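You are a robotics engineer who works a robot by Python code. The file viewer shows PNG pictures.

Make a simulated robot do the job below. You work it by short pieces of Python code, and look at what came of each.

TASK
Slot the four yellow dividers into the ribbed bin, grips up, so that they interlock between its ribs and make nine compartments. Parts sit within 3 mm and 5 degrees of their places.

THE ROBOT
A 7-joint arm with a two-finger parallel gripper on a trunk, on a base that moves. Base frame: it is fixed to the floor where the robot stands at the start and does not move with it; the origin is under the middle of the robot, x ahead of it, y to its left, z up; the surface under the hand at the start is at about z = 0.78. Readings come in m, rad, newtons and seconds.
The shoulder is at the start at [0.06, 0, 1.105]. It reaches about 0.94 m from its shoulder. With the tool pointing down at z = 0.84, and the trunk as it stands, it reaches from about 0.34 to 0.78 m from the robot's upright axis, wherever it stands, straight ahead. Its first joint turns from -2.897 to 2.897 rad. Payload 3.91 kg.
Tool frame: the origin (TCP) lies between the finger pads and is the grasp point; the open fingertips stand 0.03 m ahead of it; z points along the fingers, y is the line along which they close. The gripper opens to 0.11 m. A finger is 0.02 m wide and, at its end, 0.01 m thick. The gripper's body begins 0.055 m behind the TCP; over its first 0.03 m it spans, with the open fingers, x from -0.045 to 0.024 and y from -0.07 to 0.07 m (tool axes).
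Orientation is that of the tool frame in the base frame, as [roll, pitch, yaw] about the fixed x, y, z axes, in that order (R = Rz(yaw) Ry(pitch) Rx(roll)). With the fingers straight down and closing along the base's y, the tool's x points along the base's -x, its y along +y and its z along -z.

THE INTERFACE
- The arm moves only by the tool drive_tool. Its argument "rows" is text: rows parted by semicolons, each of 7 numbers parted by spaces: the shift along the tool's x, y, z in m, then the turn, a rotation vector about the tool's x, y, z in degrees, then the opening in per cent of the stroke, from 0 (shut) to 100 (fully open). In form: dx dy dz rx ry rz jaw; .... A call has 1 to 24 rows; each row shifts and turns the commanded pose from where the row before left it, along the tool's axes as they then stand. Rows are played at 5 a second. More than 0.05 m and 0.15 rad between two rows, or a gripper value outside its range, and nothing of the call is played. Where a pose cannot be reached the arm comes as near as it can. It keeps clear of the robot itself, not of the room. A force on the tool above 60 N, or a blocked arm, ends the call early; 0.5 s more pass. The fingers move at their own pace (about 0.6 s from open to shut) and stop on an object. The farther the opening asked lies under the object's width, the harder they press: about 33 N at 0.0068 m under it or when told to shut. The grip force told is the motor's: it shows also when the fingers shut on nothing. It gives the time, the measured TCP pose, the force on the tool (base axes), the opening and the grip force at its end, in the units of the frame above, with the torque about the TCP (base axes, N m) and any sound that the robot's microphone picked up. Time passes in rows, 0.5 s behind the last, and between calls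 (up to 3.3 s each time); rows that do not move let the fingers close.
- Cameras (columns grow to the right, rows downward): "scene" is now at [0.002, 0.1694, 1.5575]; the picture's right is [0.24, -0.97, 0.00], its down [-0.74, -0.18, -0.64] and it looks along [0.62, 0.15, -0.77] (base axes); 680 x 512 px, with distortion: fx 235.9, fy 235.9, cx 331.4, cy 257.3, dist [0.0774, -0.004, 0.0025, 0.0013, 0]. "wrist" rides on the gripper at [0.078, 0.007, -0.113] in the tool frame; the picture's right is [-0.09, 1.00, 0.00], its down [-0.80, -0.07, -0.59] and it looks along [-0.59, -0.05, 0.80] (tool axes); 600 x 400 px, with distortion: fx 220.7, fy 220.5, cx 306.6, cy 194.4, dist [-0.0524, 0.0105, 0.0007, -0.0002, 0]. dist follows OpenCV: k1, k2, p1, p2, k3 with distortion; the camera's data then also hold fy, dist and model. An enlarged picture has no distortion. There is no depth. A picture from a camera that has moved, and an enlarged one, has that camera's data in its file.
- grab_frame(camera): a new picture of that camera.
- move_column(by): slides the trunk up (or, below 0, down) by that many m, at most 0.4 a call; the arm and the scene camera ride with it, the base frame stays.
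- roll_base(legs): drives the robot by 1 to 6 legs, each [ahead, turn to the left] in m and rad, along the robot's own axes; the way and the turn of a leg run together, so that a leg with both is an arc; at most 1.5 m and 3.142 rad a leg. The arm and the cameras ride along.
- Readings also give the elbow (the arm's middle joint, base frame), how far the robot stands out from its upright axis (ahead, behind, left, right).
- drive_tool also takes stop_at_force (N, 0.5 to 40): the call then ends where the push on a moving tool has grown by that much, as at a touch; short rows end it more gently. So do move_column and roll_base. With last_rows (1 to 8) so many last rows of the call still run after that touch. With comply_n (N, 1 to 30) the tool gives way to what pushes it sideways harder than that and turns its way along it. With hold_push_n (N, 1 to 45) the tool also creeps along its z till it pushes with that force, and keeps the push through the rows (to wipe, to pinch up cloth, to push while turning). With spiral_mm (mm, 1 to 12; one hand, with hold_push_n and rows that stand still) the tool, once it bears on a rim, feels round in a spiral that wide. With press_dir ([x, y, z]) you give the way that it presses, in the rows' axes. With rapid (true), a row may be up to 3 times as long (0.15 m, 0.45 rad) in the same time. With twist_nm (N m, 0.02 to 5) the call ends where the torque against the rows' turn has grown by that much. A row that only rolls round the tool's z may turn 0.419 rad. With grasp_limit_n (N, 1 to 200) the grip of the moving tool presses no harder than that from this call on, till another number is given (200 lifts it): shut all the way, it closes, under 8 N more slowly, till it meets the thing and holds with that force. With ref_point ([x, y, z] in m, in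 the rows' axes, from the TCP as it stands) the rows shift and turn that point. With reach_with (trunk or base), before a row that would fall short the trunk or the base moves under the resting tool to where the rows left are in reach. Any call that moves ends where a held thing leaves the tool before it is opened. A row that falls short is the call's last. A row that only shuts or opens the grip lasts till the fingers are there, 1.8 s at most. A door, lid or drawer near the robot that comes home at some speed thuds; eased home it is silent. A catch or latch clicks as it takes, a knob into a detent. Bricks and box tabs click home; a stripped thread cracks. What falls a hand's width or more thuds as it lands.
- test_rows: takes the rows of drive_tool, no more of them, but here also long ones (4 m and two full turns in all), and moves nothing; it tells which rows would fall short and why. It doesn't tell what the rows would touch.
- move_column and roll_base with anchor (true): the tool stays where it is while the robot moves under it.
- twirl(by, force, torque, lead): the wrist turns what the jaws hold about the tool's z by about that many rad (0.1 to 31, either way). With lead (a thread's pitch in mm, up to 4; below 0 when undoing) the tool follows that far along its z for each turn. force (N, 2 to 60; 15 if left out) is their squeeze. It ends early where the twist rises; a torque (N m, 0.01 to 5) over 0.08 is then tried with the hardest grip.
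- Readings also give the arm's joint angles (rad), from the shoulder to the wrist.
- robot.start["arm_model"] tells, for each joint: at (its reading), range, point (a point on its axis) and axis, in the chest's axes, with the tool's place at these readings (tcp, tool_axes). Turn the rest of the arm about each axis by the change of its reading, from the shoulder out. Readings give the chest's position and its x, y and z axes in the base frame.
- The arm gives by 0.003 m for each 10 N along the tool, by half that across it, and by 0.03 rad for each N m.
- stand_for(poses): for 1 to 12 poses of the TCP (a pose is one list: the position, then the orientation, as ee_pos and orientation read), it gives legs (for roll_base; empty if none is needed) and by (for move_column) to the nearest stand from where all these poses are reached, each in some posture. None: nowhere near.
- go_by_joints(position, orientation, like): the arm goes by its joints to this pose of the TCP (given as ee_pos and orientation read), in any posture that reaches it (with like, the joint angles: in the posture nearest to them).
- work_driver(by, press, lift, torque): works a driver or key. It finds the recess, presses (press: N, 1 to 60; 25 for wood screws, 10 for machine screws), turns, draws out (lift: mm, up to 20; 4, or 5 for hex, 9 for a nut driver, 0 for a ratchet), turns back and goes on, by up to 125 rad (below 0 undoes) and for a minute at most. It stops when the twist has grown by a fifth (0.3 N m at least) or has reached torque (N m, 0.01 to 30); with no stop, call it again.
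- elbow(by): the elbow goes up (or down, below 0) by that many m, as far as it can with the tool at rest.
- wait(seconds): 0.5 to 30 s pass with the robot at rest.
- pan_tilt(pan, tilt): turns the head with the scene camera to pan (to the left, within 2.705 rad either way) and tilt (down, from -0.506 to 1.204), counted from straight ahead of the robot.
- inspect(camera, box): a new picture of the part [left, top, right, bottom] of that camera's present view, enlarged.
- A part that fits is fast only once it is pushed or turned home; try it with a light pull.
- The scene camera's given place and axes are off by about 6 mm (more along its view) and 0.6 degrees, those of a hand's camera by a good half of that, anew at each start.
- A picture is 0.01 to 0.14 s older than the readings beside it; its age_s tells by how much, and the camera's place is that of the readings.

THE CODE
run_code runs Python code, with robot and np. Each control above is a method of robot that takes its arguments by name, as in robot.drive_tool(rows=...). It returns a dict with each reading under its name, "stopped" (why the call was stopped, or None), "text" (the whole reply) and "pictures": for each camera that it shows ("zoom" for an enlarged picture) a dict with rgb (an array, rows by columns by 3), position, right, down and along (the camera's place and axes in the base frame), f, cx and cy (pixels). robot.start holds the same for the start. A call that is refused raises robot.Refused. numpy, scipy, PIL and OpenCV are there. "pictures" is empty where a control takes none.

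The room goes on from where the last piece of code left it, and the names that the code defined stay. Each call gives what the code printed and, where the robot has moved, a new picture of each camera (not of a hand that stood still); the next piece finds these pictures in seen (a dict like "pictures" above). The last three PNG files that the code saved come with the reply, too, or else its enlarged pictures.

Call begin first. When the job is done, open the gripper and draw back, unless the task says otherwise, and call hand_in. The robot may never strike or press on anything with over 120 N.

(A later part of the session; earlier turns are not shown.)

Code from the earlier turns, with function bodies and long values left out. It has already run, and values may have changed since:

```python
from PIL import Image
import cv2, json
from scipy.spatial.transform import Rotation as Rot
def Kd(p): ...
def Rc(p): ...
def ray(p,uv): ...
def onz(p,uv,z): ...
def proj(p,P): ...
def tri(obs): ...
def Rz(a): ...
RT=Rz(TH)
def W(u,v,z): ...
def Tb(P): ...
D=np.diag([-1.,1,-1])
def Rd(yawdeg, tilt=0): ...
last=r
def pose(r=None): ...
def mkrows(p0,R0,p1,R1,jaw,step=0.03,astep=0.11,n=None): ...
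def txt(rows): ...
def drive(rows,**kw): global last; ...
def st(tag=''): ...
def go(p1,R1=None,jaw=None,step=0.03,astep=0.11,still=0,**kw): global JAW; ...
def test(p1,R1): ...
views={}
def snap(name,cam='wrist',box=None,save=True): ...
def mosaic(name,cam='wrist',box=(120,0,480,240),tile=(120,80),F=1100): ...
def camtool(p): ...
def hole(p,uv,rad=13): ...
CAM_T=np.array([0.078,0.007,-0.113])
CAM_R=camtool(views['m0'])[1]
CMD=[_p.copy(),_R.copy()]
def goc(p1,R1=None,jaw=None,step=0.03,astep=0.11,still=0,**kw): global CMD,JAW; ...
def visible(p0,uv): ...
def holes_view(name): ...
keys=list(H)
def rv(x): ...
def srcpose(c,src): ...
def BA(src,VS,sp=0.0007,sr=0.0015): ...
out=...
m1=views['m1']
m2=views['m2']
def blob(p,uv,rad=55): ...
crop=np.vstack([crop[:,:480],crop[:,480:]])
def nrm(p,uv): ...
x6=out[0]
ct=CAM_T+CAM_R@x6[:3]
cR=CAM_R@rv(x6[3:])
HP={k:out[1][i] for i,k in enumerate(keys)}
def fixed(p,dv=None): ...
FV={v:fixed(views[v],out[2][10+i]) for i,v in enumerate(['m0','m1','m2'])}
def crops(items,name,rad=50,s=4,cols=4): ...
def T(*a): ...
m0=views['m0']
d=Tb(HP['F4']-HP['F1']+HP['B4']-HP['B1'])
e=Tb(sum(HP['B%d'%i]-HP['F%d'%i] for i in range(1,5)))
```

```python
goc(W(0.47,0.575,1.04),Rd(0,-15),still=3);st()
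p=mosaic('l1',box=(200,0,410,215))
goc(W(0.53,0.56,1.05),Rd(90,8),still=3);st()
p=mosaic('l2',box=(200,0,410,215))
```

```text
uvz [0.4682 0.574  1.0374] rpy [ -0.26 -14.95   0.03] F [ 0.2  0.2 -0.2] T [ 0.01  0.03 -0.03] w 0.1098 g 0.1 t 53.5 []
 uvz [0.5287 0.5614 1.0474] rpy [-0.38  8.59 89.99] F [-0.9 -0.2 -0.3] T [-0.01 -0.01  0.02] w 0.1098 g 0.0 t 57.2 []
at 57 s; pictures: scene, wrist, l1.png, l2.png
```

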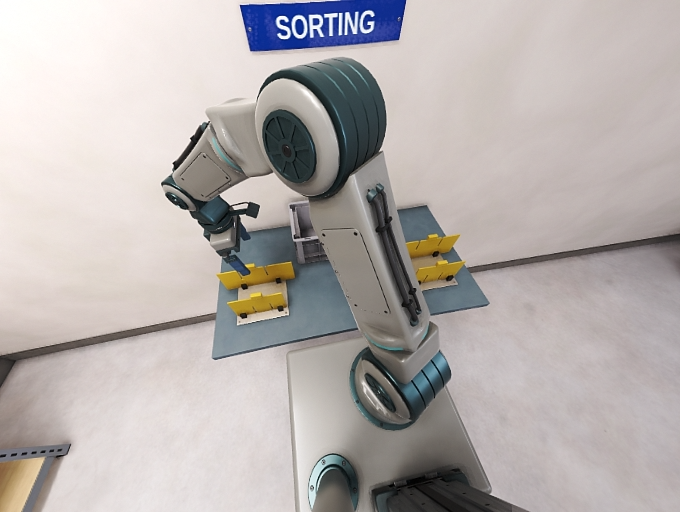

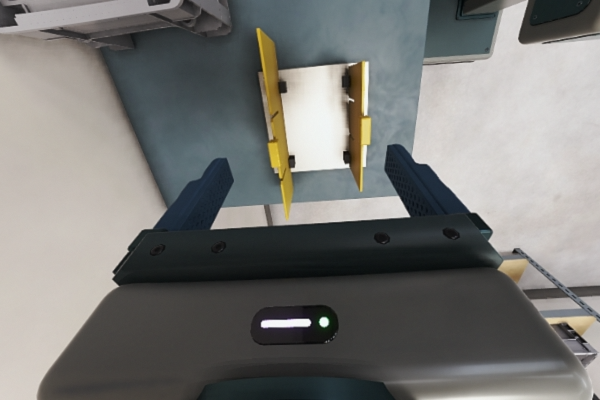

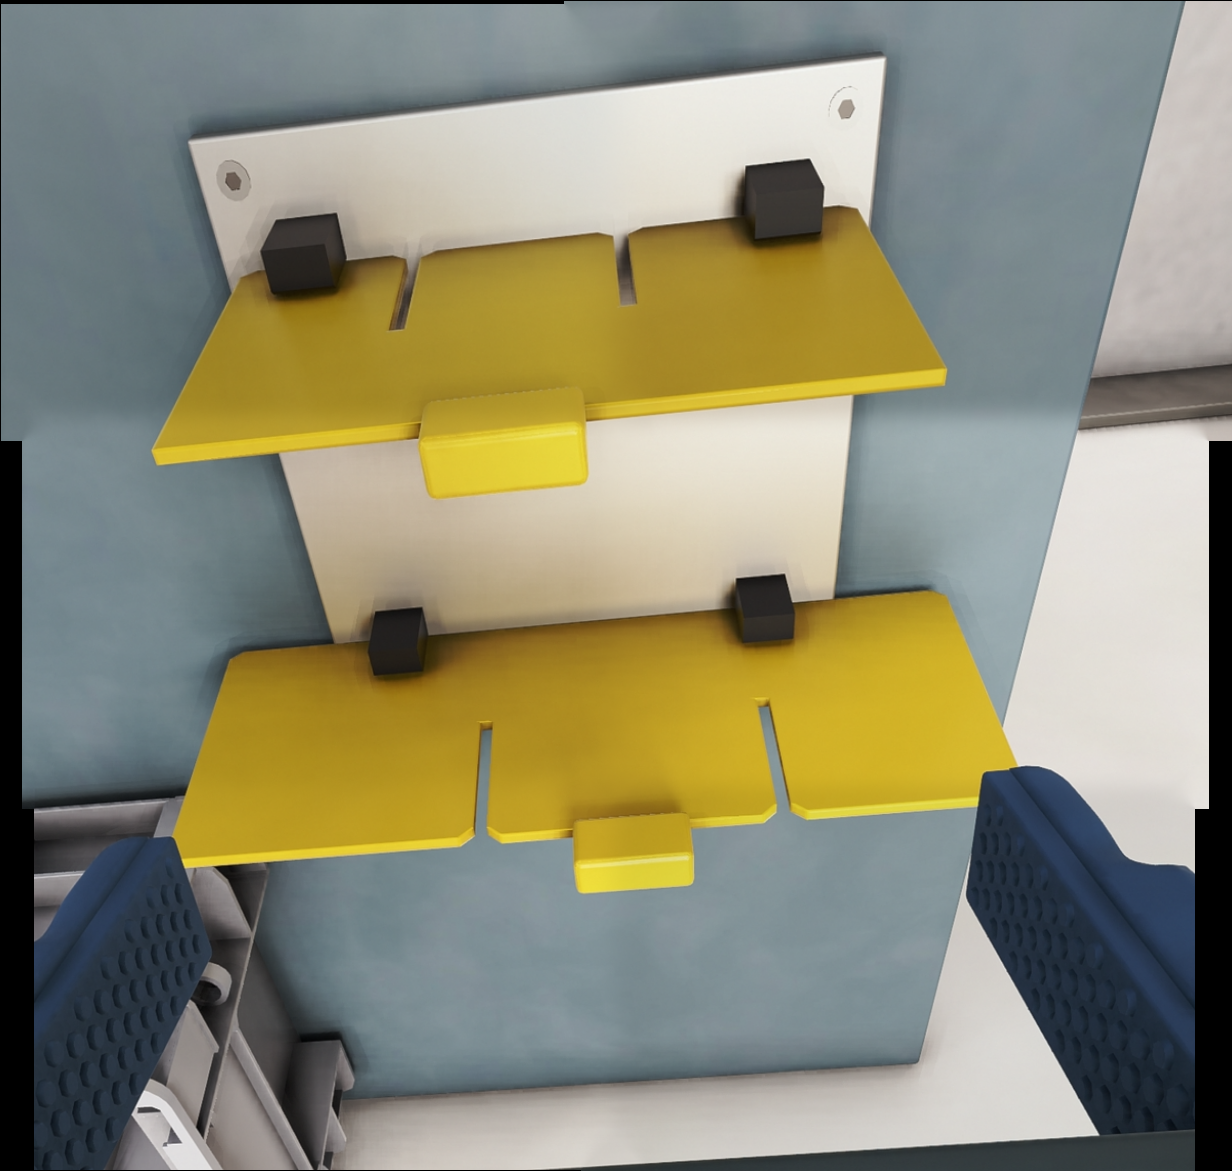

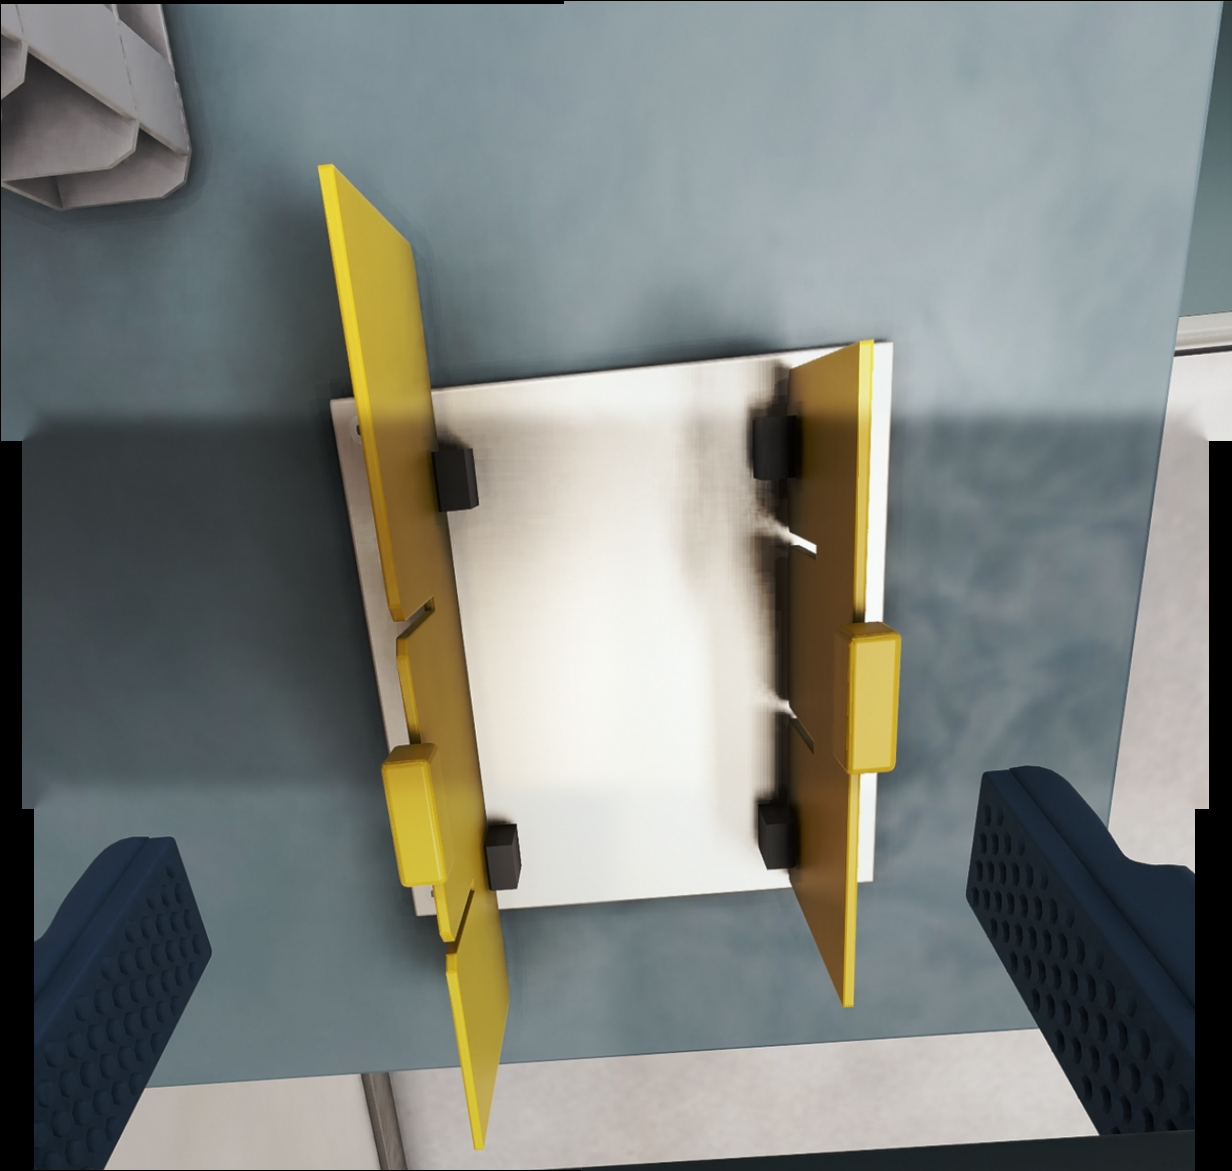

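```python
for v in ['l0','l1','l2']: FV[v]=fixed(views[v])
def onu(p,uv,u):
    o,v=ray(p,uv);o=Tb(o);v=Tb(v);return o+v*(u-o[0])/v[0]
print('long -v top front',T(('l0',(612.5,919)),('l2',(332,164.5))))
print('long -v top back',T(('l0',(615,928.5)),('l2',(318.5,166))))
print('long +v top front (z)',Tb(onz(FV['l2'],(483,1149),0.9)),Tb(onz(FV['l2'],(473.5,1149.5),0.9)))
print('long -v bot',T(('l0',(683,780)),('l1',(230,659)),('l2',(410,244))))
print('long +v bot',T(('l0',(1363,724)),('l1',(947,597)),('l2',(508.5,1000))))
print('short -v top front',T(('l0',(653,488)),('l1',(153,450)),('l2',(873.5,340.5))))
print('short -v top back',T(('l0',(656,502)),('l1',(157.5,465)),('l2',(860,342))))
print('short +v top front',T(('l0',(1369.5,414)),('l1',(946.5,369)),('l2',(853.5,1006))))
print('short +v top back',T(('l0',(1368.5,429)),('l1',(945.5,385)),('l2',(843.5,1006.5))))
print('plate F-',T(('l0',(697,315)),('l1',(189,140)),('l2',(893,342))))
print('plate F+',T(('l0',(1288,249)),('l1',(885,57)),('l2',(873,881))))
print('long grip top',T(('l0',(1079,920)),('l1',(634,871)),('l2',(412,823))))
print('short grip top',T(('l0',(974,478)),('l1',(505,462)),('l2',(873,703))))
l1=FV['l1']
crops([(l1,(485,725)),(l1,(483,835)),(l1,(783,810)),(l1,(245,660)),(l1,(590,850)),(l1,(680,850)),(l1,(410,285)),(l1,(622,265)),(l1,(850,215))],'crop',cols=3,rad=55,s=3)
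```

```text
long -v top front (array([0.5728, 0.4493, 0.892 ]), [0.27, 0.27])
long -v top back (array([0.5754, 0.4495, 0.8929]), [0.31, 0.31])
long +v top front (z) [0.5703 0.6852 0.9   ] [0.5732 0.6852 0.9   ]
long -v bot (array([0.5729, 0.4489, 0.7901]), [0.5, 0.32, 0.23])
long +v bot (array([0.5724, 0.6916, 0.7902]), [0.85, 0.19, 0.88])
short -v top front (array([0.4623, 0.4893, 0.8912]), [0.5, 0.28, 0.25])
short -v top back (array([0.4652, 0.4893, 0.8916]), [0.49, 0.31, 0.2])
short +v top front (array([0.4615, 0.6501, 0.8914]), [0.56, 0.28, 0.29])
short +v top back (array([0.4644, 0.6502, 0.8915]), [0.61, 0.23, 0.47])
plate F- (array([0.4341, 0.4846, 0.7849]), [0.53, 0.28, 0.29])
plate F+ (array([0.4334, 0.6544, 0.7855]), [0.72, 0.4, 0.33])
long grip top (array([0.5747, 0.5828, 0.9076]), [0.56, 0.29, 0.28])
short grip top (array([0.4636, 0.5626, 0.9089]), [0.81, 0.3, 0.66])
at 57 s; pictures: crop.png
```

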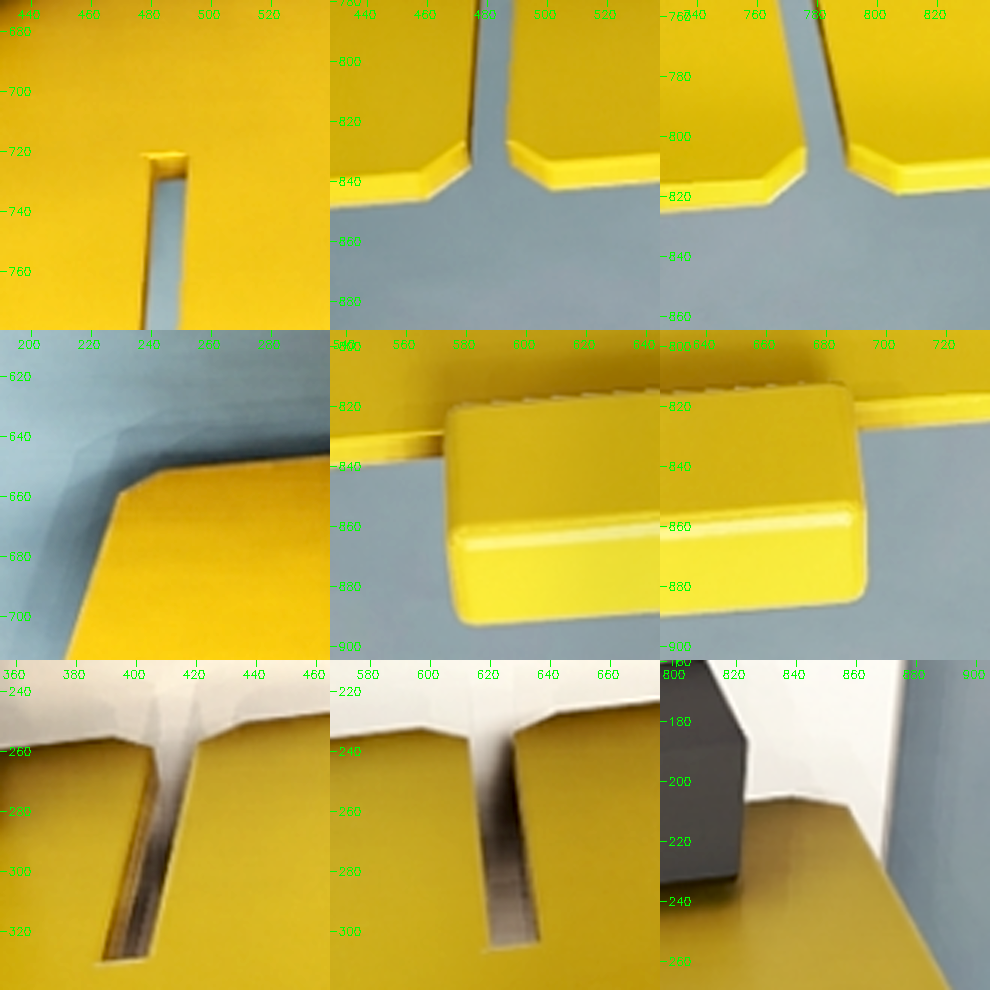

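```python
def onv(p,uv,vv):
    o,v=ray(p,uv);o=Tb(o);v=Tb(v);return o+v*(vv-o[1])/v[1]
print('long');
for n,uv in dict(s1bl=(480,721),s1br=(492,720.5),s1tl=(473,827),s1tr=(487,827),c1=(460,837),c2=(502,833),s2tl=(776,803),s2tr=(790.5,802),s2bl=(757,698.5),s2br=(769,698),botc=(230,659),botc2=(244,651.5),botr=(947,597),botr2=(933,590.5),topl=(181,856)).items(): print(n,onu(l1,uv,0.5727))
for n,uv in dict(g_bl=(573,820),g_br=(690,812),g_tl=(574,862),g_tr=(693,854)).items(): print(n,onu(l1,uv,0.5742-0.006))
print('short')
for n,uv in dict(s1tl=(389,330),s1tr=(405,329),s1bl=(405.5,259),s1br=(421,257),c1=(393,255),c2=(436,250),s2tl=(620,305),s2tr=(636.5,304),s2bl=(612.5,235),s2br=(628,233.5),botr=(857.5,208),botr2=(840,205),botl=(241,277)).items(): print(n,onu(l1,uv,0.4619))
print('grip w',Tb(onz(FV['l2'],(383,768),0.9076)),Tb(onz(FV['l2'],(430,761),0.9076)),Tb(onz(FV['l2'],(402,885),0.9076)),Tb(onz(FV['l2'],(443,883),0.9076)))
print('grip w',Tb(onz(FV['l2'],(850,637),0.9076)),Tb(onz(FV['l2'],(901,633),0.9076)),Tb(onz(FV['l2'],(848,772),0.9076)),Tb(onz(FV['l2'],(895,770),0.9076)))
# ribs
for n,v,uvs in [('+v back','m1',[(836,1122),(868,1120)]),('-v back','m2',[(902,1060),(935,1058)]),('-v back','m1',[(733,222),(781,216)]),('+v back','m2',[(822,73),(876,66)]),('back +v','m0',[(1005,917),(1043,915)]),('back +v','m2',[(1114,481),(1115,531)]),('front -v','m1',[(1193,456),(1188,508)]),('front +v','m2',[(487,543),(498,592)])]:
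    print(n,[Tb(onz(FV[v],uv,0.8928)) for uv in uvs])
```

```text
long
s1bl [0.5727 0.5378 0.8369]
s1br [0.5727 0.5416 0.8372]
s1tl [0.5727 0.5379 0.8866]
s1tr [0.5727 0.5419 0.8871]
c1 [0.5727 0.5344 0.8904]
c2 [0.5727 0.5463 0.8901]
s2tl [0.5727 0.6235 0.8861]
s2tr [0.5727 0.6275 0.8862]
s2bl [0.5727 0.6239 0.8369]
s2br [0.5727 0.6275 0.8371]
botc [0.5727 0.4491 0.79  ]
botc2 [0.5727 0.4533 0.7861]
botr [0.5727 0.692  0.7896]
botr2 [0.5727 0.6884 0.7849]
topl [0.5727 0.4535 0.8896]
g_bl [0.5682 0.5668 0.8921]
g_br [0.5682 0.599  0.8924]
g_tl [0.5682 0.5668 0.909 ]
g_tr [0.5682 0.5985 0.9093]
short
s1tl [0.4619 0.5337 0.8387]
s1tr [0.4619 0.5375 0.8391]
s1bl [0.4619 0.5334 0.7902]
s1br [0.4619 0.5375 0.7899]
c1 [0.4619 0.5297 0.786 ]
c2 [0.4619 0.5412 0.7856]
s2tl [0.4619 0.5877 0.8379]
s2tr [0.4619 0.5915 0.8383]
s2bl [0.4619 0.5877 0.7886]
s2br [0.4619 0.5917 0.7887]
botr [0.4619 0.6506 0.7879]
botr2 [0.4619 0.6468 0.7841]
botl [0.4619 0.4896 0.7906]
grip w [0.5794 0.5685 0.9076] [0.5678 0.5677 0.9076] [0.5795 0.5985 0.9076] [0.569  0.5988 0.9076]
grip w [0.4685 0.5472 0.9076] [0.4571 0.5473 0.9076] [0.4681 0.5782 0.9076] [0.457  0.5786 0.9076]
+v back [array([0.7529, 0.3994, 0.8928]), array([0.7429, 0.3995, 0.8928])]
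-v back [array([0.7445, 0.169 , 0.8928]), array([0.7544, 0.1689, 0.8928])]
-v back [array([0.7541, 0.1698, 0.8928]), array([0.7437, 0.1697, 0.8928])]
+v back [array([0.743 , 0.3993, 0.8928]), array([0.7539, 0.3993, 0.8928])]
back +v [array([0.8026, 0.3093, 0.8928]), array([0.8028, 0.3199, 0.8928])]
back +v [array([0.8036, 0.3197, 0.8928]), array([0.8041, 0.309 , 0.8928])]
front -v [array([0.6534, 0.2233, 0.8928]), array([0.6539, 0.2343, 0.8928])]
front +v [array([0.654 , 0.3195, 0.8928]), array([0.6541, 0.3084, 0.8928])]
at 57 s; pictures: none, as the robot has not moved
```

```python
goc(W(0.58,0.30,1.08),Rd(0,0));goc(W(0.47,-0.02,1.04),Rd(0,-15),still=3);st()
p=mosaic('r1',box=(200,0,410,215))
goc(W(0.53,0.0,1.05),Rd(-90,8),still=3);st()
p=mosaic('r2',box=(200,0,410,215))
print(last['joint angles'])
```

```text
uvz [ 0.472  -0.0187  1.0405] rpy [ -0.38 -15.36  -0.02] F [-0.1  0.6  0.6] T [ 0.03  0.01 -0.01] w 0.1098 g 0.1 t 63.7 []
 uvz [0.5296 0.0007 1.0514] rpy [  0.15   7.85 -90.1 ] F [ 0.2  0.4 -0.5] T [-0.06  0.03 -0.02] w 0.1098 g 0.1 t 67.6 []
[0.168, 0.426, -0.635, 1.897, 0.408, 1.03, 0.567]
at 68 s; pictures: scene, wrist, r1.png, r2.png
```

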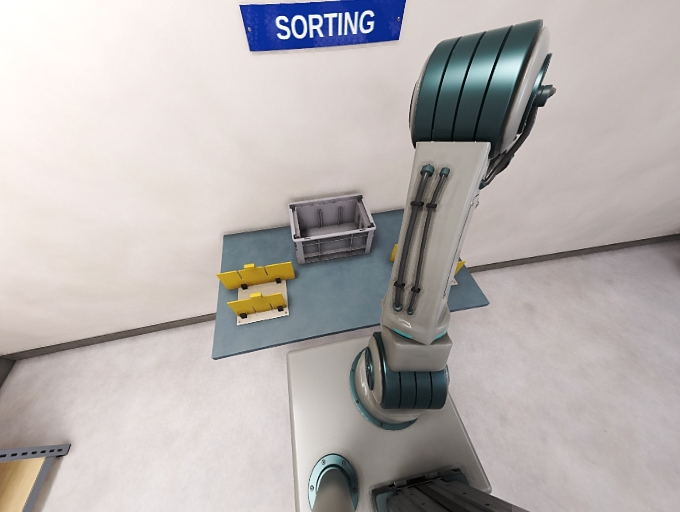

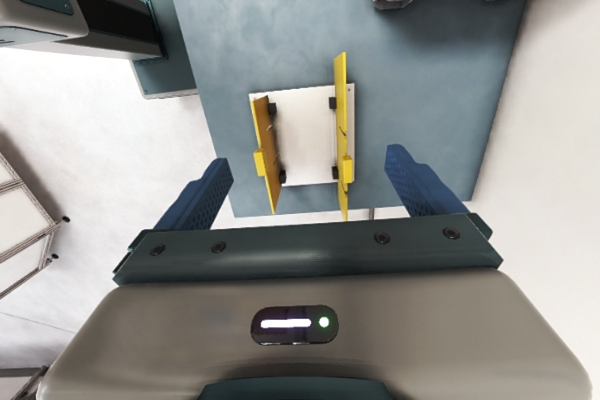

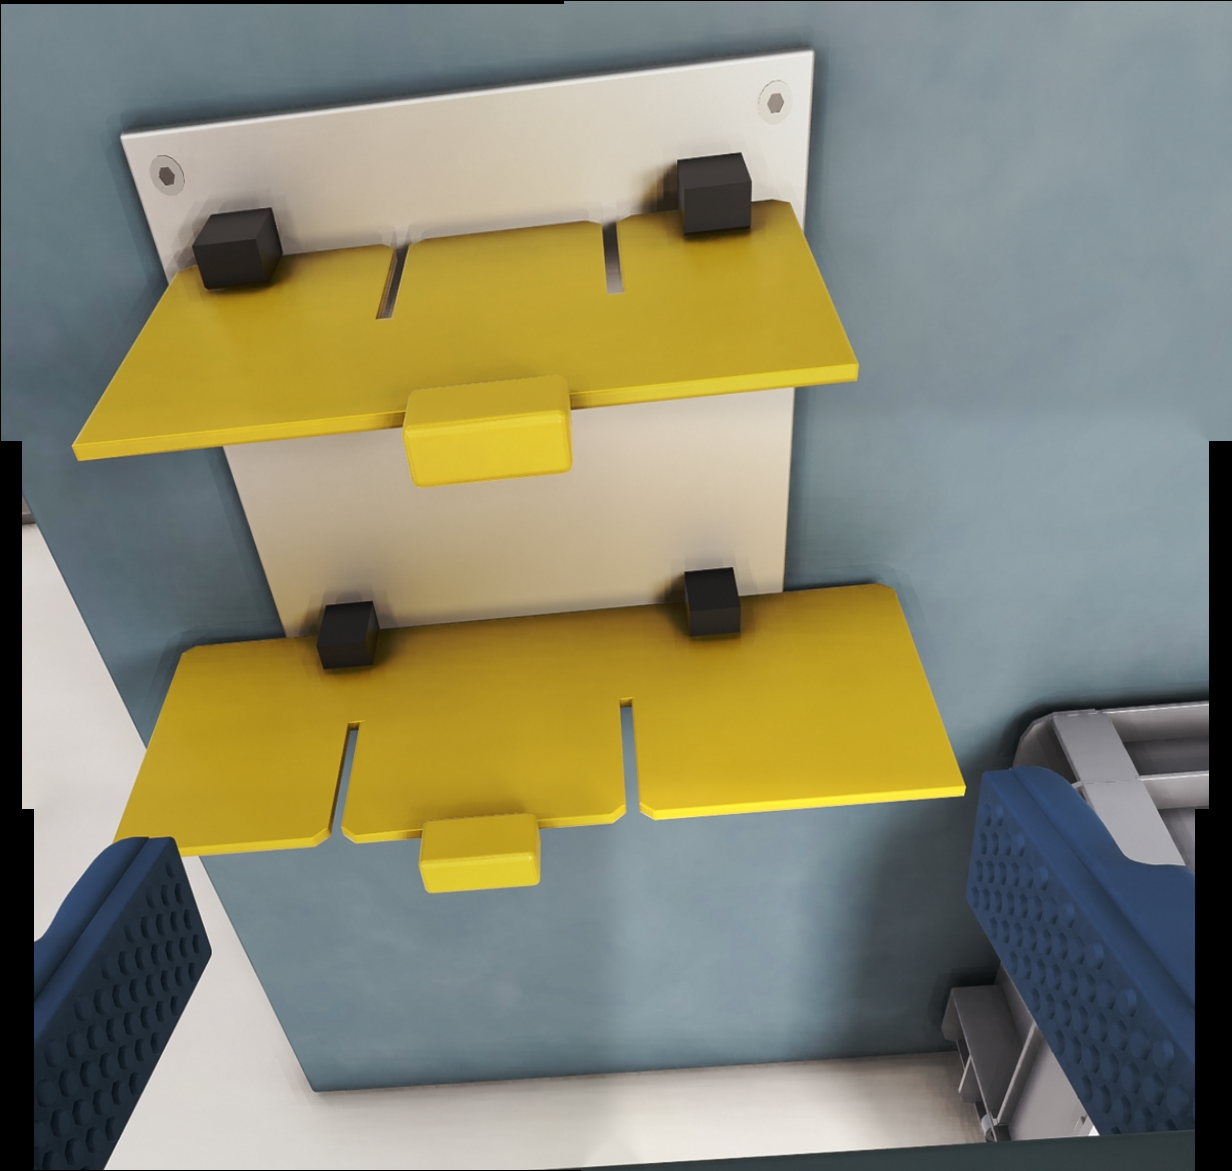

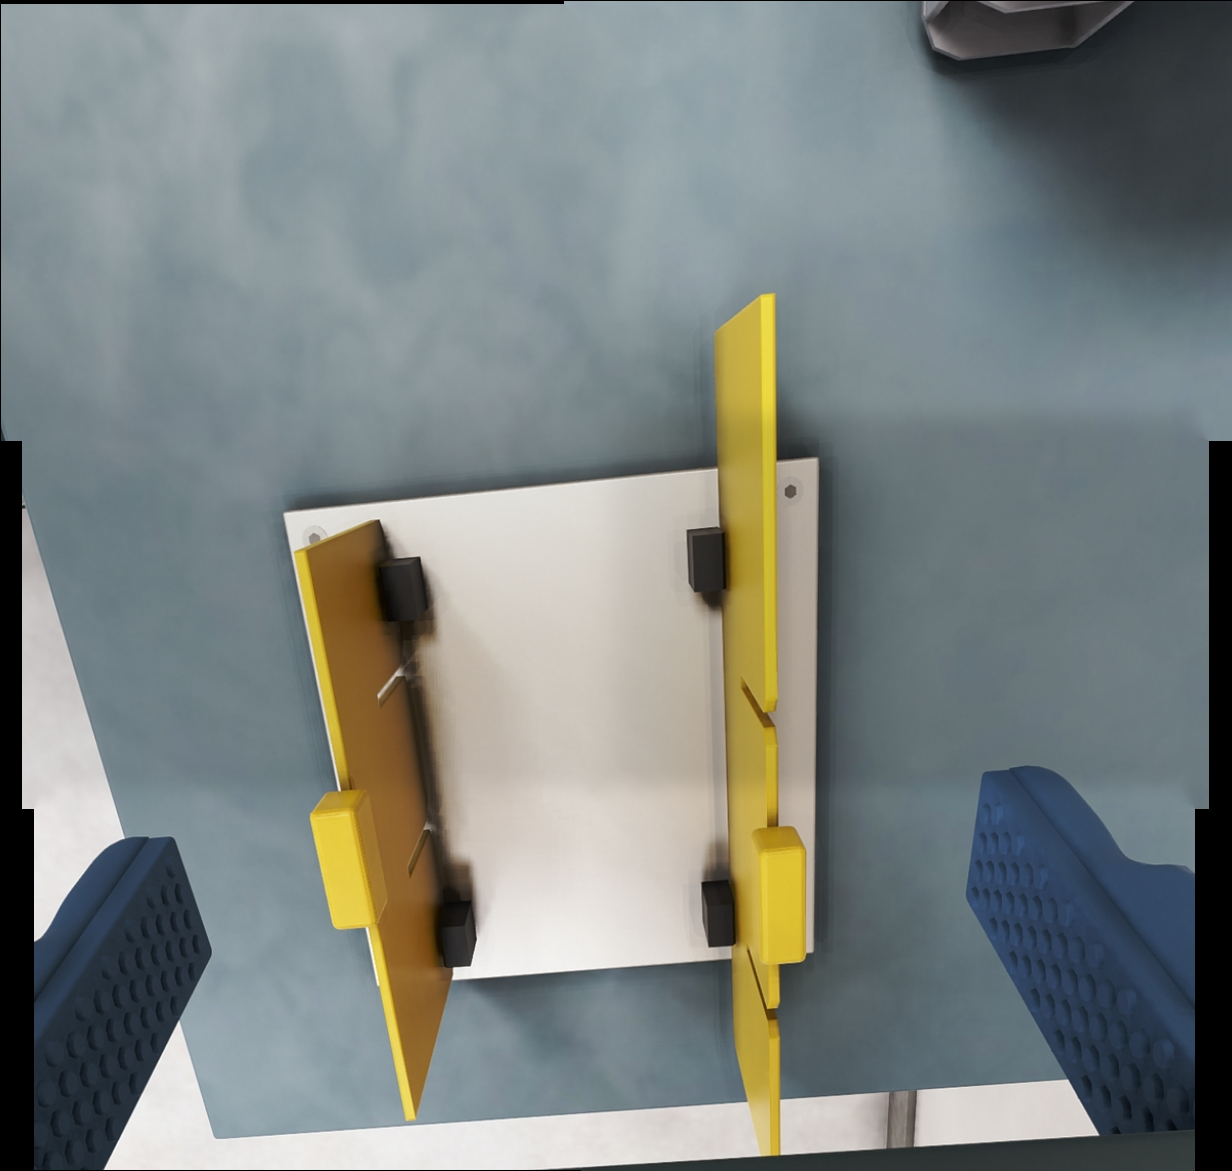

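```python
for v in ['r1','r2']: FV[v]=fixed(views[v])
r1=FV['r1'];r2=FV['r2']
print('long +v top front',T(('r1',(965,786)),('r2',(761,295))))
print('long +v top back',T(('r1',(964,795)),('r2',(775,293.5))))
print('long +v bot',T(('r1',(896,589)),('r2',(716,331))))
print('long -v bot',T(('r1',(181.5,653)),('r2',(736,1047))))
print('short +v top front',T(('r1',(858,365)),('r2',(294.5,550.5))))
print('short +v top back',T(('r1',(857.5,380)),('r2',(307,549))))
print('short -v top front',T(('r1',(73,445)),('r2',(406,1119.5))))
print('short -v top back',T(('r1',(78.5,461)),('r2',(416,1119))))
print('plate F+',T(('r1',(814,50)),('r2',(284,512))))
print('long grip top',T(('r1',(481,870)),('r2',(783,902))))
print('short grip top',T(('r1',(490,452)),('r2',(345,869))))
print('long')
for n,uv in dict(s1bl=(348,722),s1br=(360,721),s2bl=(620,698.5),s2br=(633,698),s1tl=(328,827),s1tr=(342,827),s2tl=(625,804),s2tr=(640,803),botl=(181.5,653),botr=(896,589),topr=(965,786)).items(): print(n,onu(r1,uv,0.5735))
print('short')
for n,uv in dict(s1tl=(376,319),s1tr=(392,318),s2tl=(608,294),s2tr=(624,293),botr=(791,203),botl=(178,272)).items(): print(n,onu(r1,uv,0.4622))
print([Tb(onz(r2,uv,0.891)) for uv in [(768,294),(770.5,690),(775,1150)]])
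```

```text
long +v top front (array([0.5748, 0.081 , 0.8914]), [0.24, 0.24])
long +v top back (array([0.5777, 0.0811, 0.8918]), [0.34, 0.34])
long +v bot (array([0.5749, 0.0812, 0.7909]), [0.54, 0.54])
long -v bot (array([ 0.5765, -0.1629,  0.7892]), [0.53, 0.53])
short +v top front (array([0.4646, 0.0399, 0.891 ]), [0.25, 0.25])
short +v top back (array([0.4675, 0.0401, 0.8908]), [0.36, 0.36])
short -v top front (array([ 0.4651, -0.1218,  0.8905]), [0.32, 0.32])
short -v top back (array([ 0.4682, -0.1219,  0.8907]), [0.2, 0.2])
plate F+ (array([0.436 , 0.0442, 0.7848]), [0.47, 0.47])
long grip top (array([ 0.5774, -0.0525,  0.9076]), [0.08, 0.08])
short grip top (array([ 0.4665, -0.0336,  0.909 ]), [0.24, 0.24])
long
s1bl [ 0.5735 -0.0967  0.8407]
s1br [ 0.5735 -0.0929  0.8407]
s2bl [ 0.5735 -0.0116  0.8402]
s2br [ 0.5735 -0.0076  0.8405]
s1tl [ 0.5735 -0.0967  0.8895]
s1tr [ 0.5735 -0.0926  0.89  ]
s2tl [ 0.5735 -0.0121  0.8894]
s2tr [ 0.5735 -0.0079  0.8895]
botl [ 0.5735 -0.1603  0.7937]
botr [0.5735 0.0812 0.7928]
topr [0.5735 0.0807 0.8928]
short
s1tl [ 0.4622 -0.0612  0.8465]
s1tr [ 0.4622 -0.0575  0.8469]
s2tl [ 0.4622 -0.0082  0.8462]
s2tr [ 0.4622 -0.0046  0.8466]
botr [0.4622 0.0391 0.7982]
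botl [ 0.4622 -0.1179  0.7997]
[array([0.5764, 0.0809, 0.891 ]), array([ 0.5767, -0.0022,  0.891 ]), array([ 0.5776, -0.1419,  0.891 ])]
at 68 s; pictures: none, as the robot has not moved
```

```python
def est(p=None):
    if p is None: p=snap('_e',save=False)
    pp,R=srcpose(dict(pos=np.array(p['position']),R=Rc(p),tool=p['tool']),'avg')
    Rt=R@CAM_R.T;return pp-Rt@CAM_T,Rt
def rpy(R): return Rot.from_matrix(RT.T@R@D).as_euler('xyz',degrees=True)
def rel(dp,drot=np.zeros(3),**kw):
    # shift in table axes (m), turn in table axes (deg)
    return goc(CMD[0]+RT@np.array(dp,float),rv(RT@np.radians(drot))@CMD[1],**kw)
def err(p1,R1,e=None):
    p,R=e or est()
    return Tb(p1-p),np.degrees(Tb(Rot.from_matrix(R1@R.T).as_rotvec()))
def settle(p1,R1,n=2,tol=0.0005,atol=0.12):
    for i in range(n+1):
        dp,dr=err(p1,R1);print('  err mm',(dp*1000).round(2),'deg',dr.round(2))
        if i==n or (abs(dp).max()<tol and abs(dr).max()<atol): break
        rel(dp*0.85,dr*0.85,still=2)
G=W(0.5770,-0.0526,0.903);RG=Rd(-90+0.25)
goc(G+[0,0,0.05],RG,jaw=32,still=3);settle(G+[0,0,0.05],RG);st()
p=mosaic('g',box=(250,0,358,215));q=fixed(p)
def draw(q,segs,name,col=(255,0,0),s=1):
    im=np.ascontiguousarray(cv2.resize(q['rgb'],None,fx=s,fy=s,interpolation=cv2.INTER_CUBIC))
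    for a,b in segs:
        P=np.linspace(a,b,30);X=(P-q['position'])@Rc(q);P=P[X[:,2]>0.02]
        if len(P)<2: continue
        uv=(proj(q,P)+.5)*s-.5
        cv2.polylines(im,[np.round(uv*16).astype(np.int32)],False,col,1,cv2.LINE_AA,4)
    Image.fromarray(im).save(name+'.png');return im
def gripbox(c,R,z=0.9076):
    x=R[:,0];y=R[:,1];c=np.array([c[0],c[1],z])
    P=[c+a*0.016*x+b*0.006*y for a,b in [(1,1),(1,-1),(-1,-1),(-1,1)]]
    return [(P[i],P[(i+1)%4]) for i in range(4)]
draw(q,gripbox(G,RG),'g');
```

```text
err mm [ 1.11 -0.23 -1.26] deg [ 0.07  0.03 -0.03]
  err mm [ 0.81 -0.59 -0.04] deg [ 0.16  0.07 -0.04]
  err mm [-0.05  0.44  0.05] deg [ 0.2   0.06 -0.  ]
 uvz [ 0.5761 -0.0534  0.9526] rpy [  0.02  -0.17 -89.82] F [-0.3 -0.7  0.5] T [ 0.    0.02 -0.01] w 0.0347 g 0.0 t 70.4 []
at 70 s; pictures: scene, wrist, g.png
```

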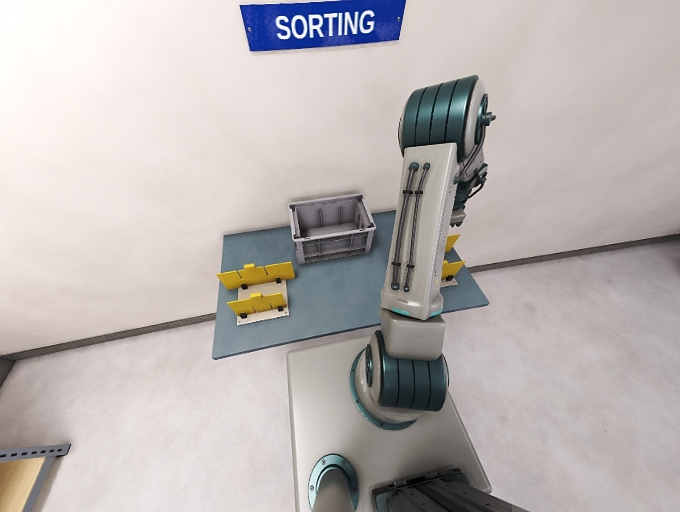

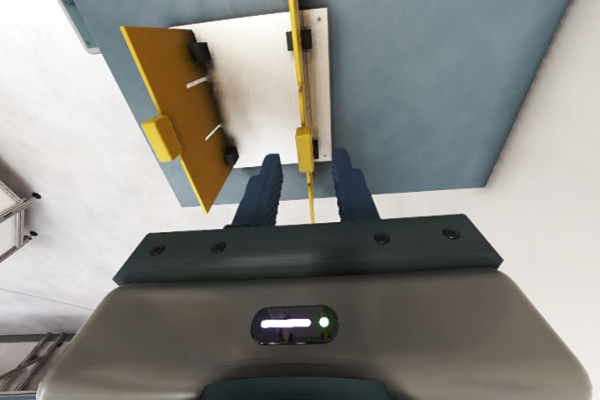

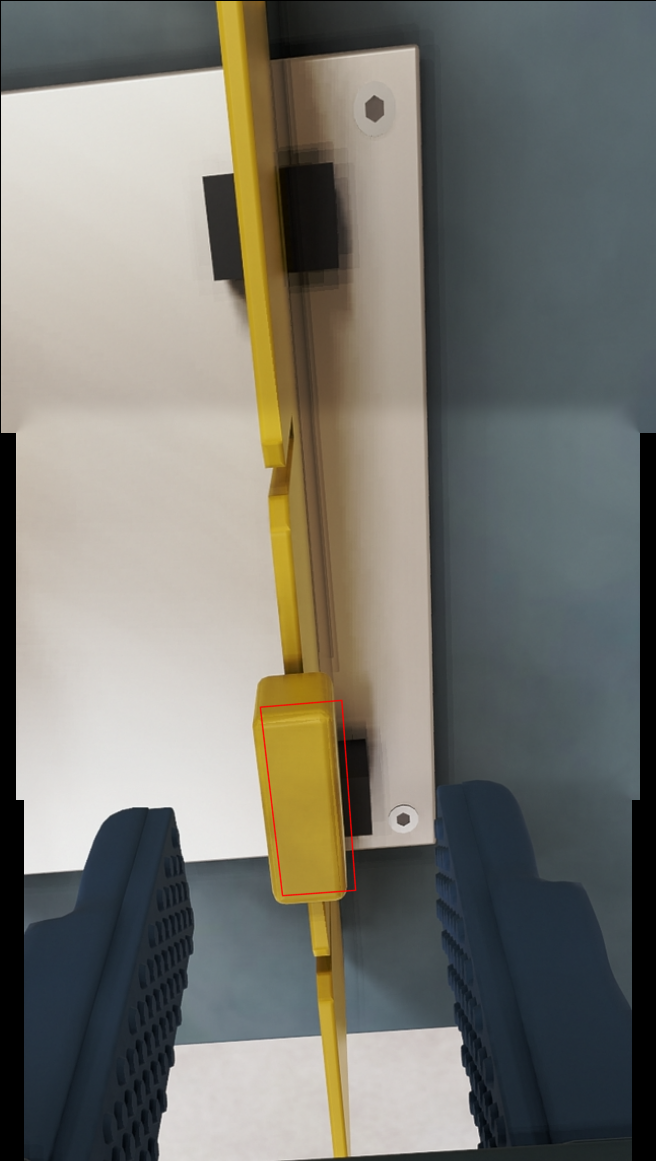

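```python
FV['g']=q
print(T(('g',(299,810)),('r1',(481,870)),('r2',(783,902))))
print('chamfer top near slot far side',T(('g',(290,527)),('r2',(777,744))), T(('g',(272,528)),('r1',(612,813))))
print('chamfer top near slot near side',T(('g',(263,446)),('r1',(655,808))))
for z in (0.891,0.892):
    print(z,[Tb(onz(q,uv,z)) for uv in [(227,10),(272,445),(281,528),(320,935),(325,1000),(339,1150)]])
for z in (0.908,0.909):
    print(z,[Tb(onz(q,uv,z)) for uv in [(253,725),(334,718),(272,900),(347,895)]])
crops([(q,(280,470)),(q,(285,540)),(q,(322,965))],'crop',cols=3,rad=50,s=4)
```

```text
(array([ 0.5761, -0.0522,  0.9094]), [0.94, 0.3, 1.14])
chamfer top near slot far side (array([ 0.5773, -0.0144,  0.8973]), [0.24, 0.24]) (array([ 0.5744, -0.0158,  0.8918]), [0.03, 0.03])
chamfer top near slot near side (array([ 0.5741, -0.0043,  0.8916]), [0.56, 0.56])
0.891 [array([0.575 , 0.0411, 0.891 ]), array([ 0.5755, -0.005 ,  0.891 ]), array([ 0.5757, -0.0161,  0.891 ]), array([ 0.5759, -0.0873,  0.891 ]), array([ 0.5757, -0.1022,  0.891 ]), array([ 0.5757, -0.1422,  0.891 ])]
0.892 [array([0.575, 0.041, 0.892]), array([ 0.5755, -0.0048,  0.892 ]), array([ 0.5757, -0.0158,  0.892 ]), array([ 0.576 , -0.0867,  0.892 ]), array([ 0.5758, -0.1015,  0.892 ]), array([ 0.5758, -0.1412,  0.892 ])]
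0.908 [array([ 0.5697, -0.0392,  0.908 ]), array([ 0.5817, -0.0391,  0.908 ]), array([ 0.5694, -0.0692,  0.908 ]), array([ 0.5817, -0.0692,  0.908 ])]
0.909 [array([ 0.5697, -0.0388,  0.909 ]), array([ 0.5817, -0.0387,  0.909 ]), array([ 0.5695, -0.0686,  0.909 ]), array([ 0.5817, -0.0686,  0.909 ])]
at 70 s; pictures: crop.png
```

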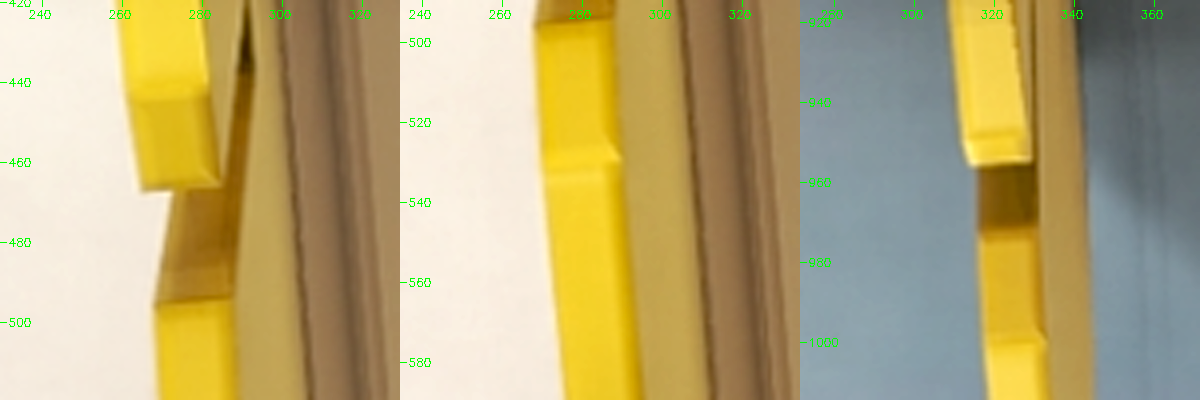

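```python
G=W(0.5759,-0.0529,0.903);RG=Rd(-90+0.2)
dp,dr=err(G,RG)
rel(dp,dr*0.5,step=0.01,stop_at_force=6,still=2);st()
settle(G,RG,n=1)
pg=mosaic('g2',box=(250,0,358,215));E0=est(pg)
```

```text
uvz [ 0.5785 -0.0536  0.9036] rpy [  0.02  -0.17 -89.82] F [-0.1  0.7 -0.2] T [ 0.    0.03 -0.02] w 0.0347 g 0.0 t 73.0 []
  err mm [-2.66  0.07 -0.31] deg [ 0.17  0.05 -0.06]
  err mm [-0.25  0.24 -0.49] deg [-0.36  0.18 -0.15]
at 74 s; pictures: scene, wrist, g2.png
```

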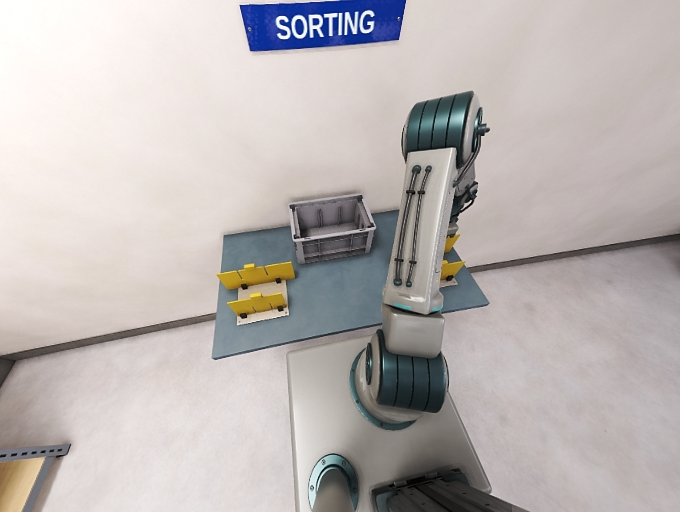

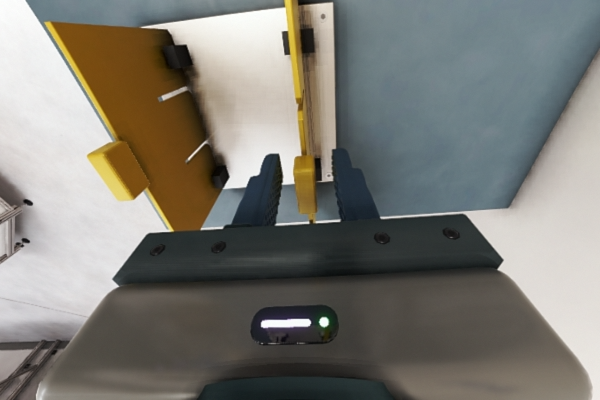

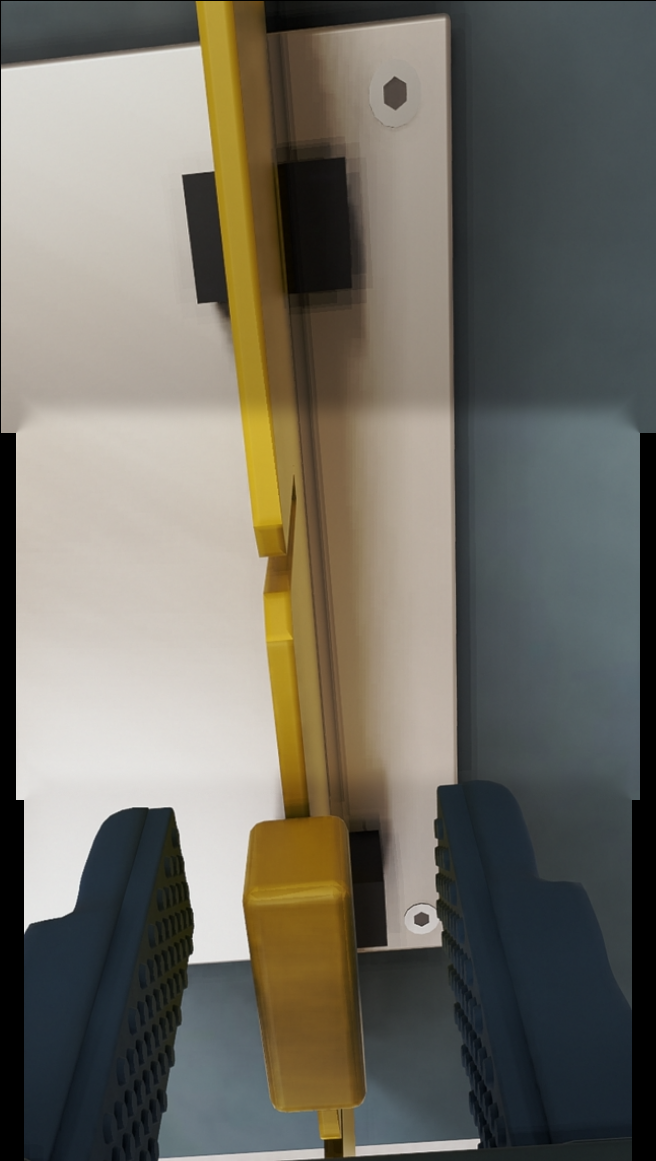

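```python
rel([0,0,0],jaw=16,still=1);rel([0,0,0],jaw=0,still=3);st()
pg3=mosaic('g3',box=(250,0,358,215));print(err(G,RG,est(pg3)))
rel([0,0,0.035],step=0.005,stop_at_force=10,still=2);st()
pg4=mosaic('g4',box=(250,0,358,215))
Image.fromarray(np.hstack([pg3['rgb'][:,130:530],pg4['rgb'][:,130:530]])).save('both.png')
import os
for f in ['g3.png','g4.png']: os.remove(f)
```

```text
uvz [ 0.5757 -0.0537  0.9028] rpy [  0.15   0.34 -89.7 ] F [-0.8  0.1  1.1] T [-0.06  0.02 -0.01] w 0.0114 g 32.7 t 75.7 []
(array([-0.0003,  0.0004, -0.0003]), array([-0.362 ,  0.1731, -0.1468]))
 uvz [ 0.5756 -0.0534  0.9383] rpy [  0.15   0.34 -89.7 ] F [ 1.3  0.3 -0.4] T [-0.01  0.01 -0.02] w 0.0114 g 32.6 t 77.9 []
at 78 s; pictures: scene, wrist, both.png
```

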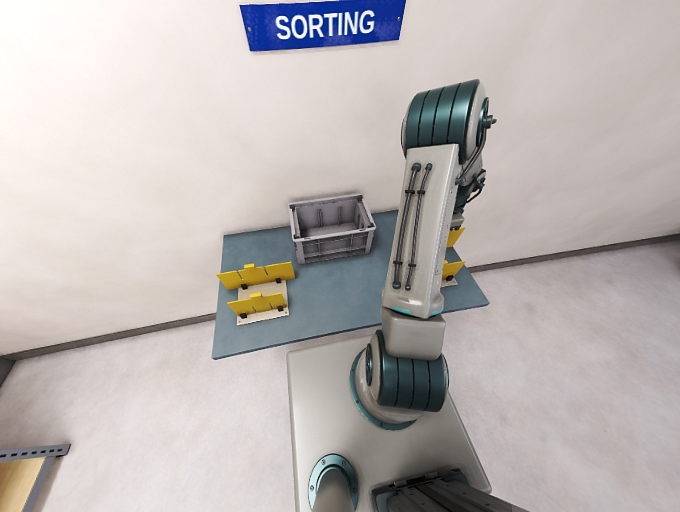

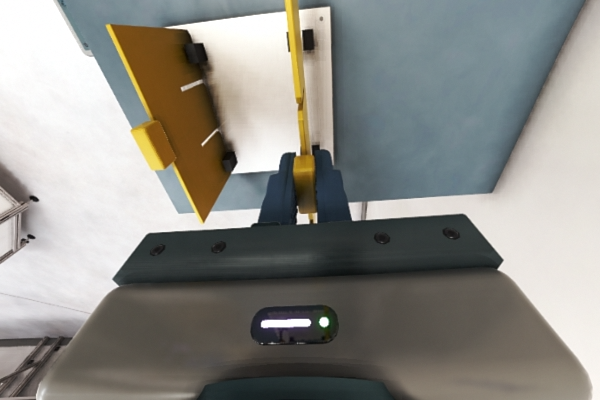

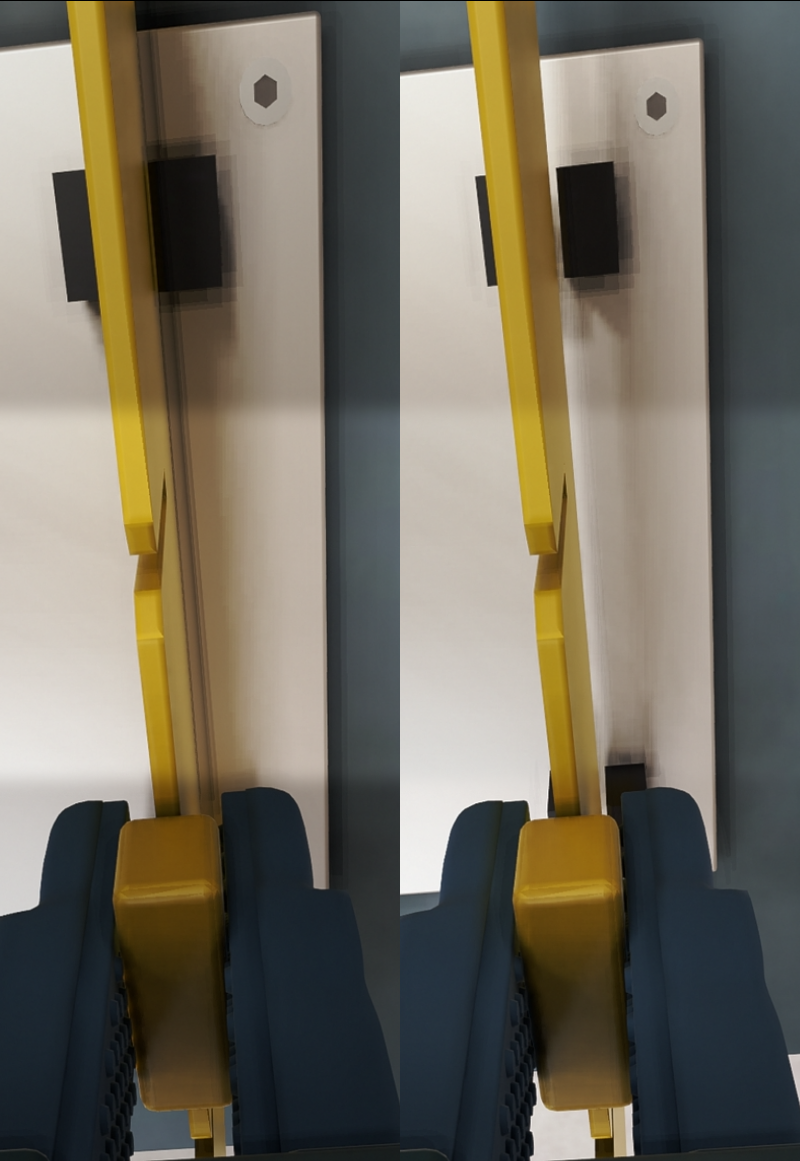

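```python
def intool(p):
    q=dict(p);q.update(position=ct,right=cR[:,0],down=cR[:,1],along=cR[:,2]);return q
def onzt(p,uv,z): return onz(intool(p),uv,z)
def yedges(p,rows,x0=120,x1=420):
    hsv=cv2.cvtColor(p['rgb'],cv2.COLOR_RGB2HSV).astype(float);rgb=p['rgb'].astype(float)
    o=[]
    for y in rows:
        s=rgb[y-2:y+3,x0:x1].mean(0);Y=(np.minimum(s[:,0],s[:,1])-s[:,2])/(s.sum(1)/3+20)
        m=np.where(Y>0.45*Y.max())[0];o.append((y,m[0]+x0-.5,m[-1]+x0+.5))
    return o
for y,a,b in yedges(pg4,[20,100,200,300,400,500,680,750]):
    print(y,a,b,(onzt(pg4,(a,y),0.0117)*1000).round(2),(onzt(pg4,(b,y),0.118)*1000).round(2))
print([(onzt(pg4,uv,0.0117)*1000).round(2) for uv in [(269,524),(280,638)]])
def divpose_in_tool(E,c,R):
    # divider frame: origin = top-edge point under the grip centre, axes like the tool's
    p,Rt=E;return Rt.T@(c-p),Rt.T@R
E=est(pg3);hp,hR=divpose_in_tool(E,W(0.5757,-0.0530,0.8913),Rd(-90+0.2))
print(hp*1000,np.degrees(Rot.from_matrix(hR).as_rotvec()))
```

```text
20 198.5 263.5 [88.29 -1.59 11.7 ] [ 99.06   0.83 118.  ]
100 207.5 269.5 [83.11 -1.57 11.7 ] [ 89.42   0.72 118.  ]
200 216.5 279.5 [76.14 -1.75 11.7 ] [ 76.4    0.98 118.  ]
300 229.5 287.5 [68.52 -1.57 11.7 ] [ 62.24   0.92 118.  ]
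400 240.5 295.5 [60.19 -1.57 11.7 ] [ 46.74   0.85 118.  ]
500 250.5 303.5 [51.05 -1.67 11.7 ] [ 29.71   0.77 118.  ]
680 270.5 318.5 [32.06 -1.66 11.7 ] [ -5.64   0.74 118.  ]
750 278.5 324.5 [23.63 -1.63 11.7 ] [-21.33   0.77 118.  ]
[array([48.57, -0.02, 11.7 ]), array([36.68, -0.09, 11.7 ])]
[ 0.2709 -0.5266 12.0319] [ 0.1743 -0.3614  0.1468]
at 78 s; pictures: none, as the robot has not moved
```

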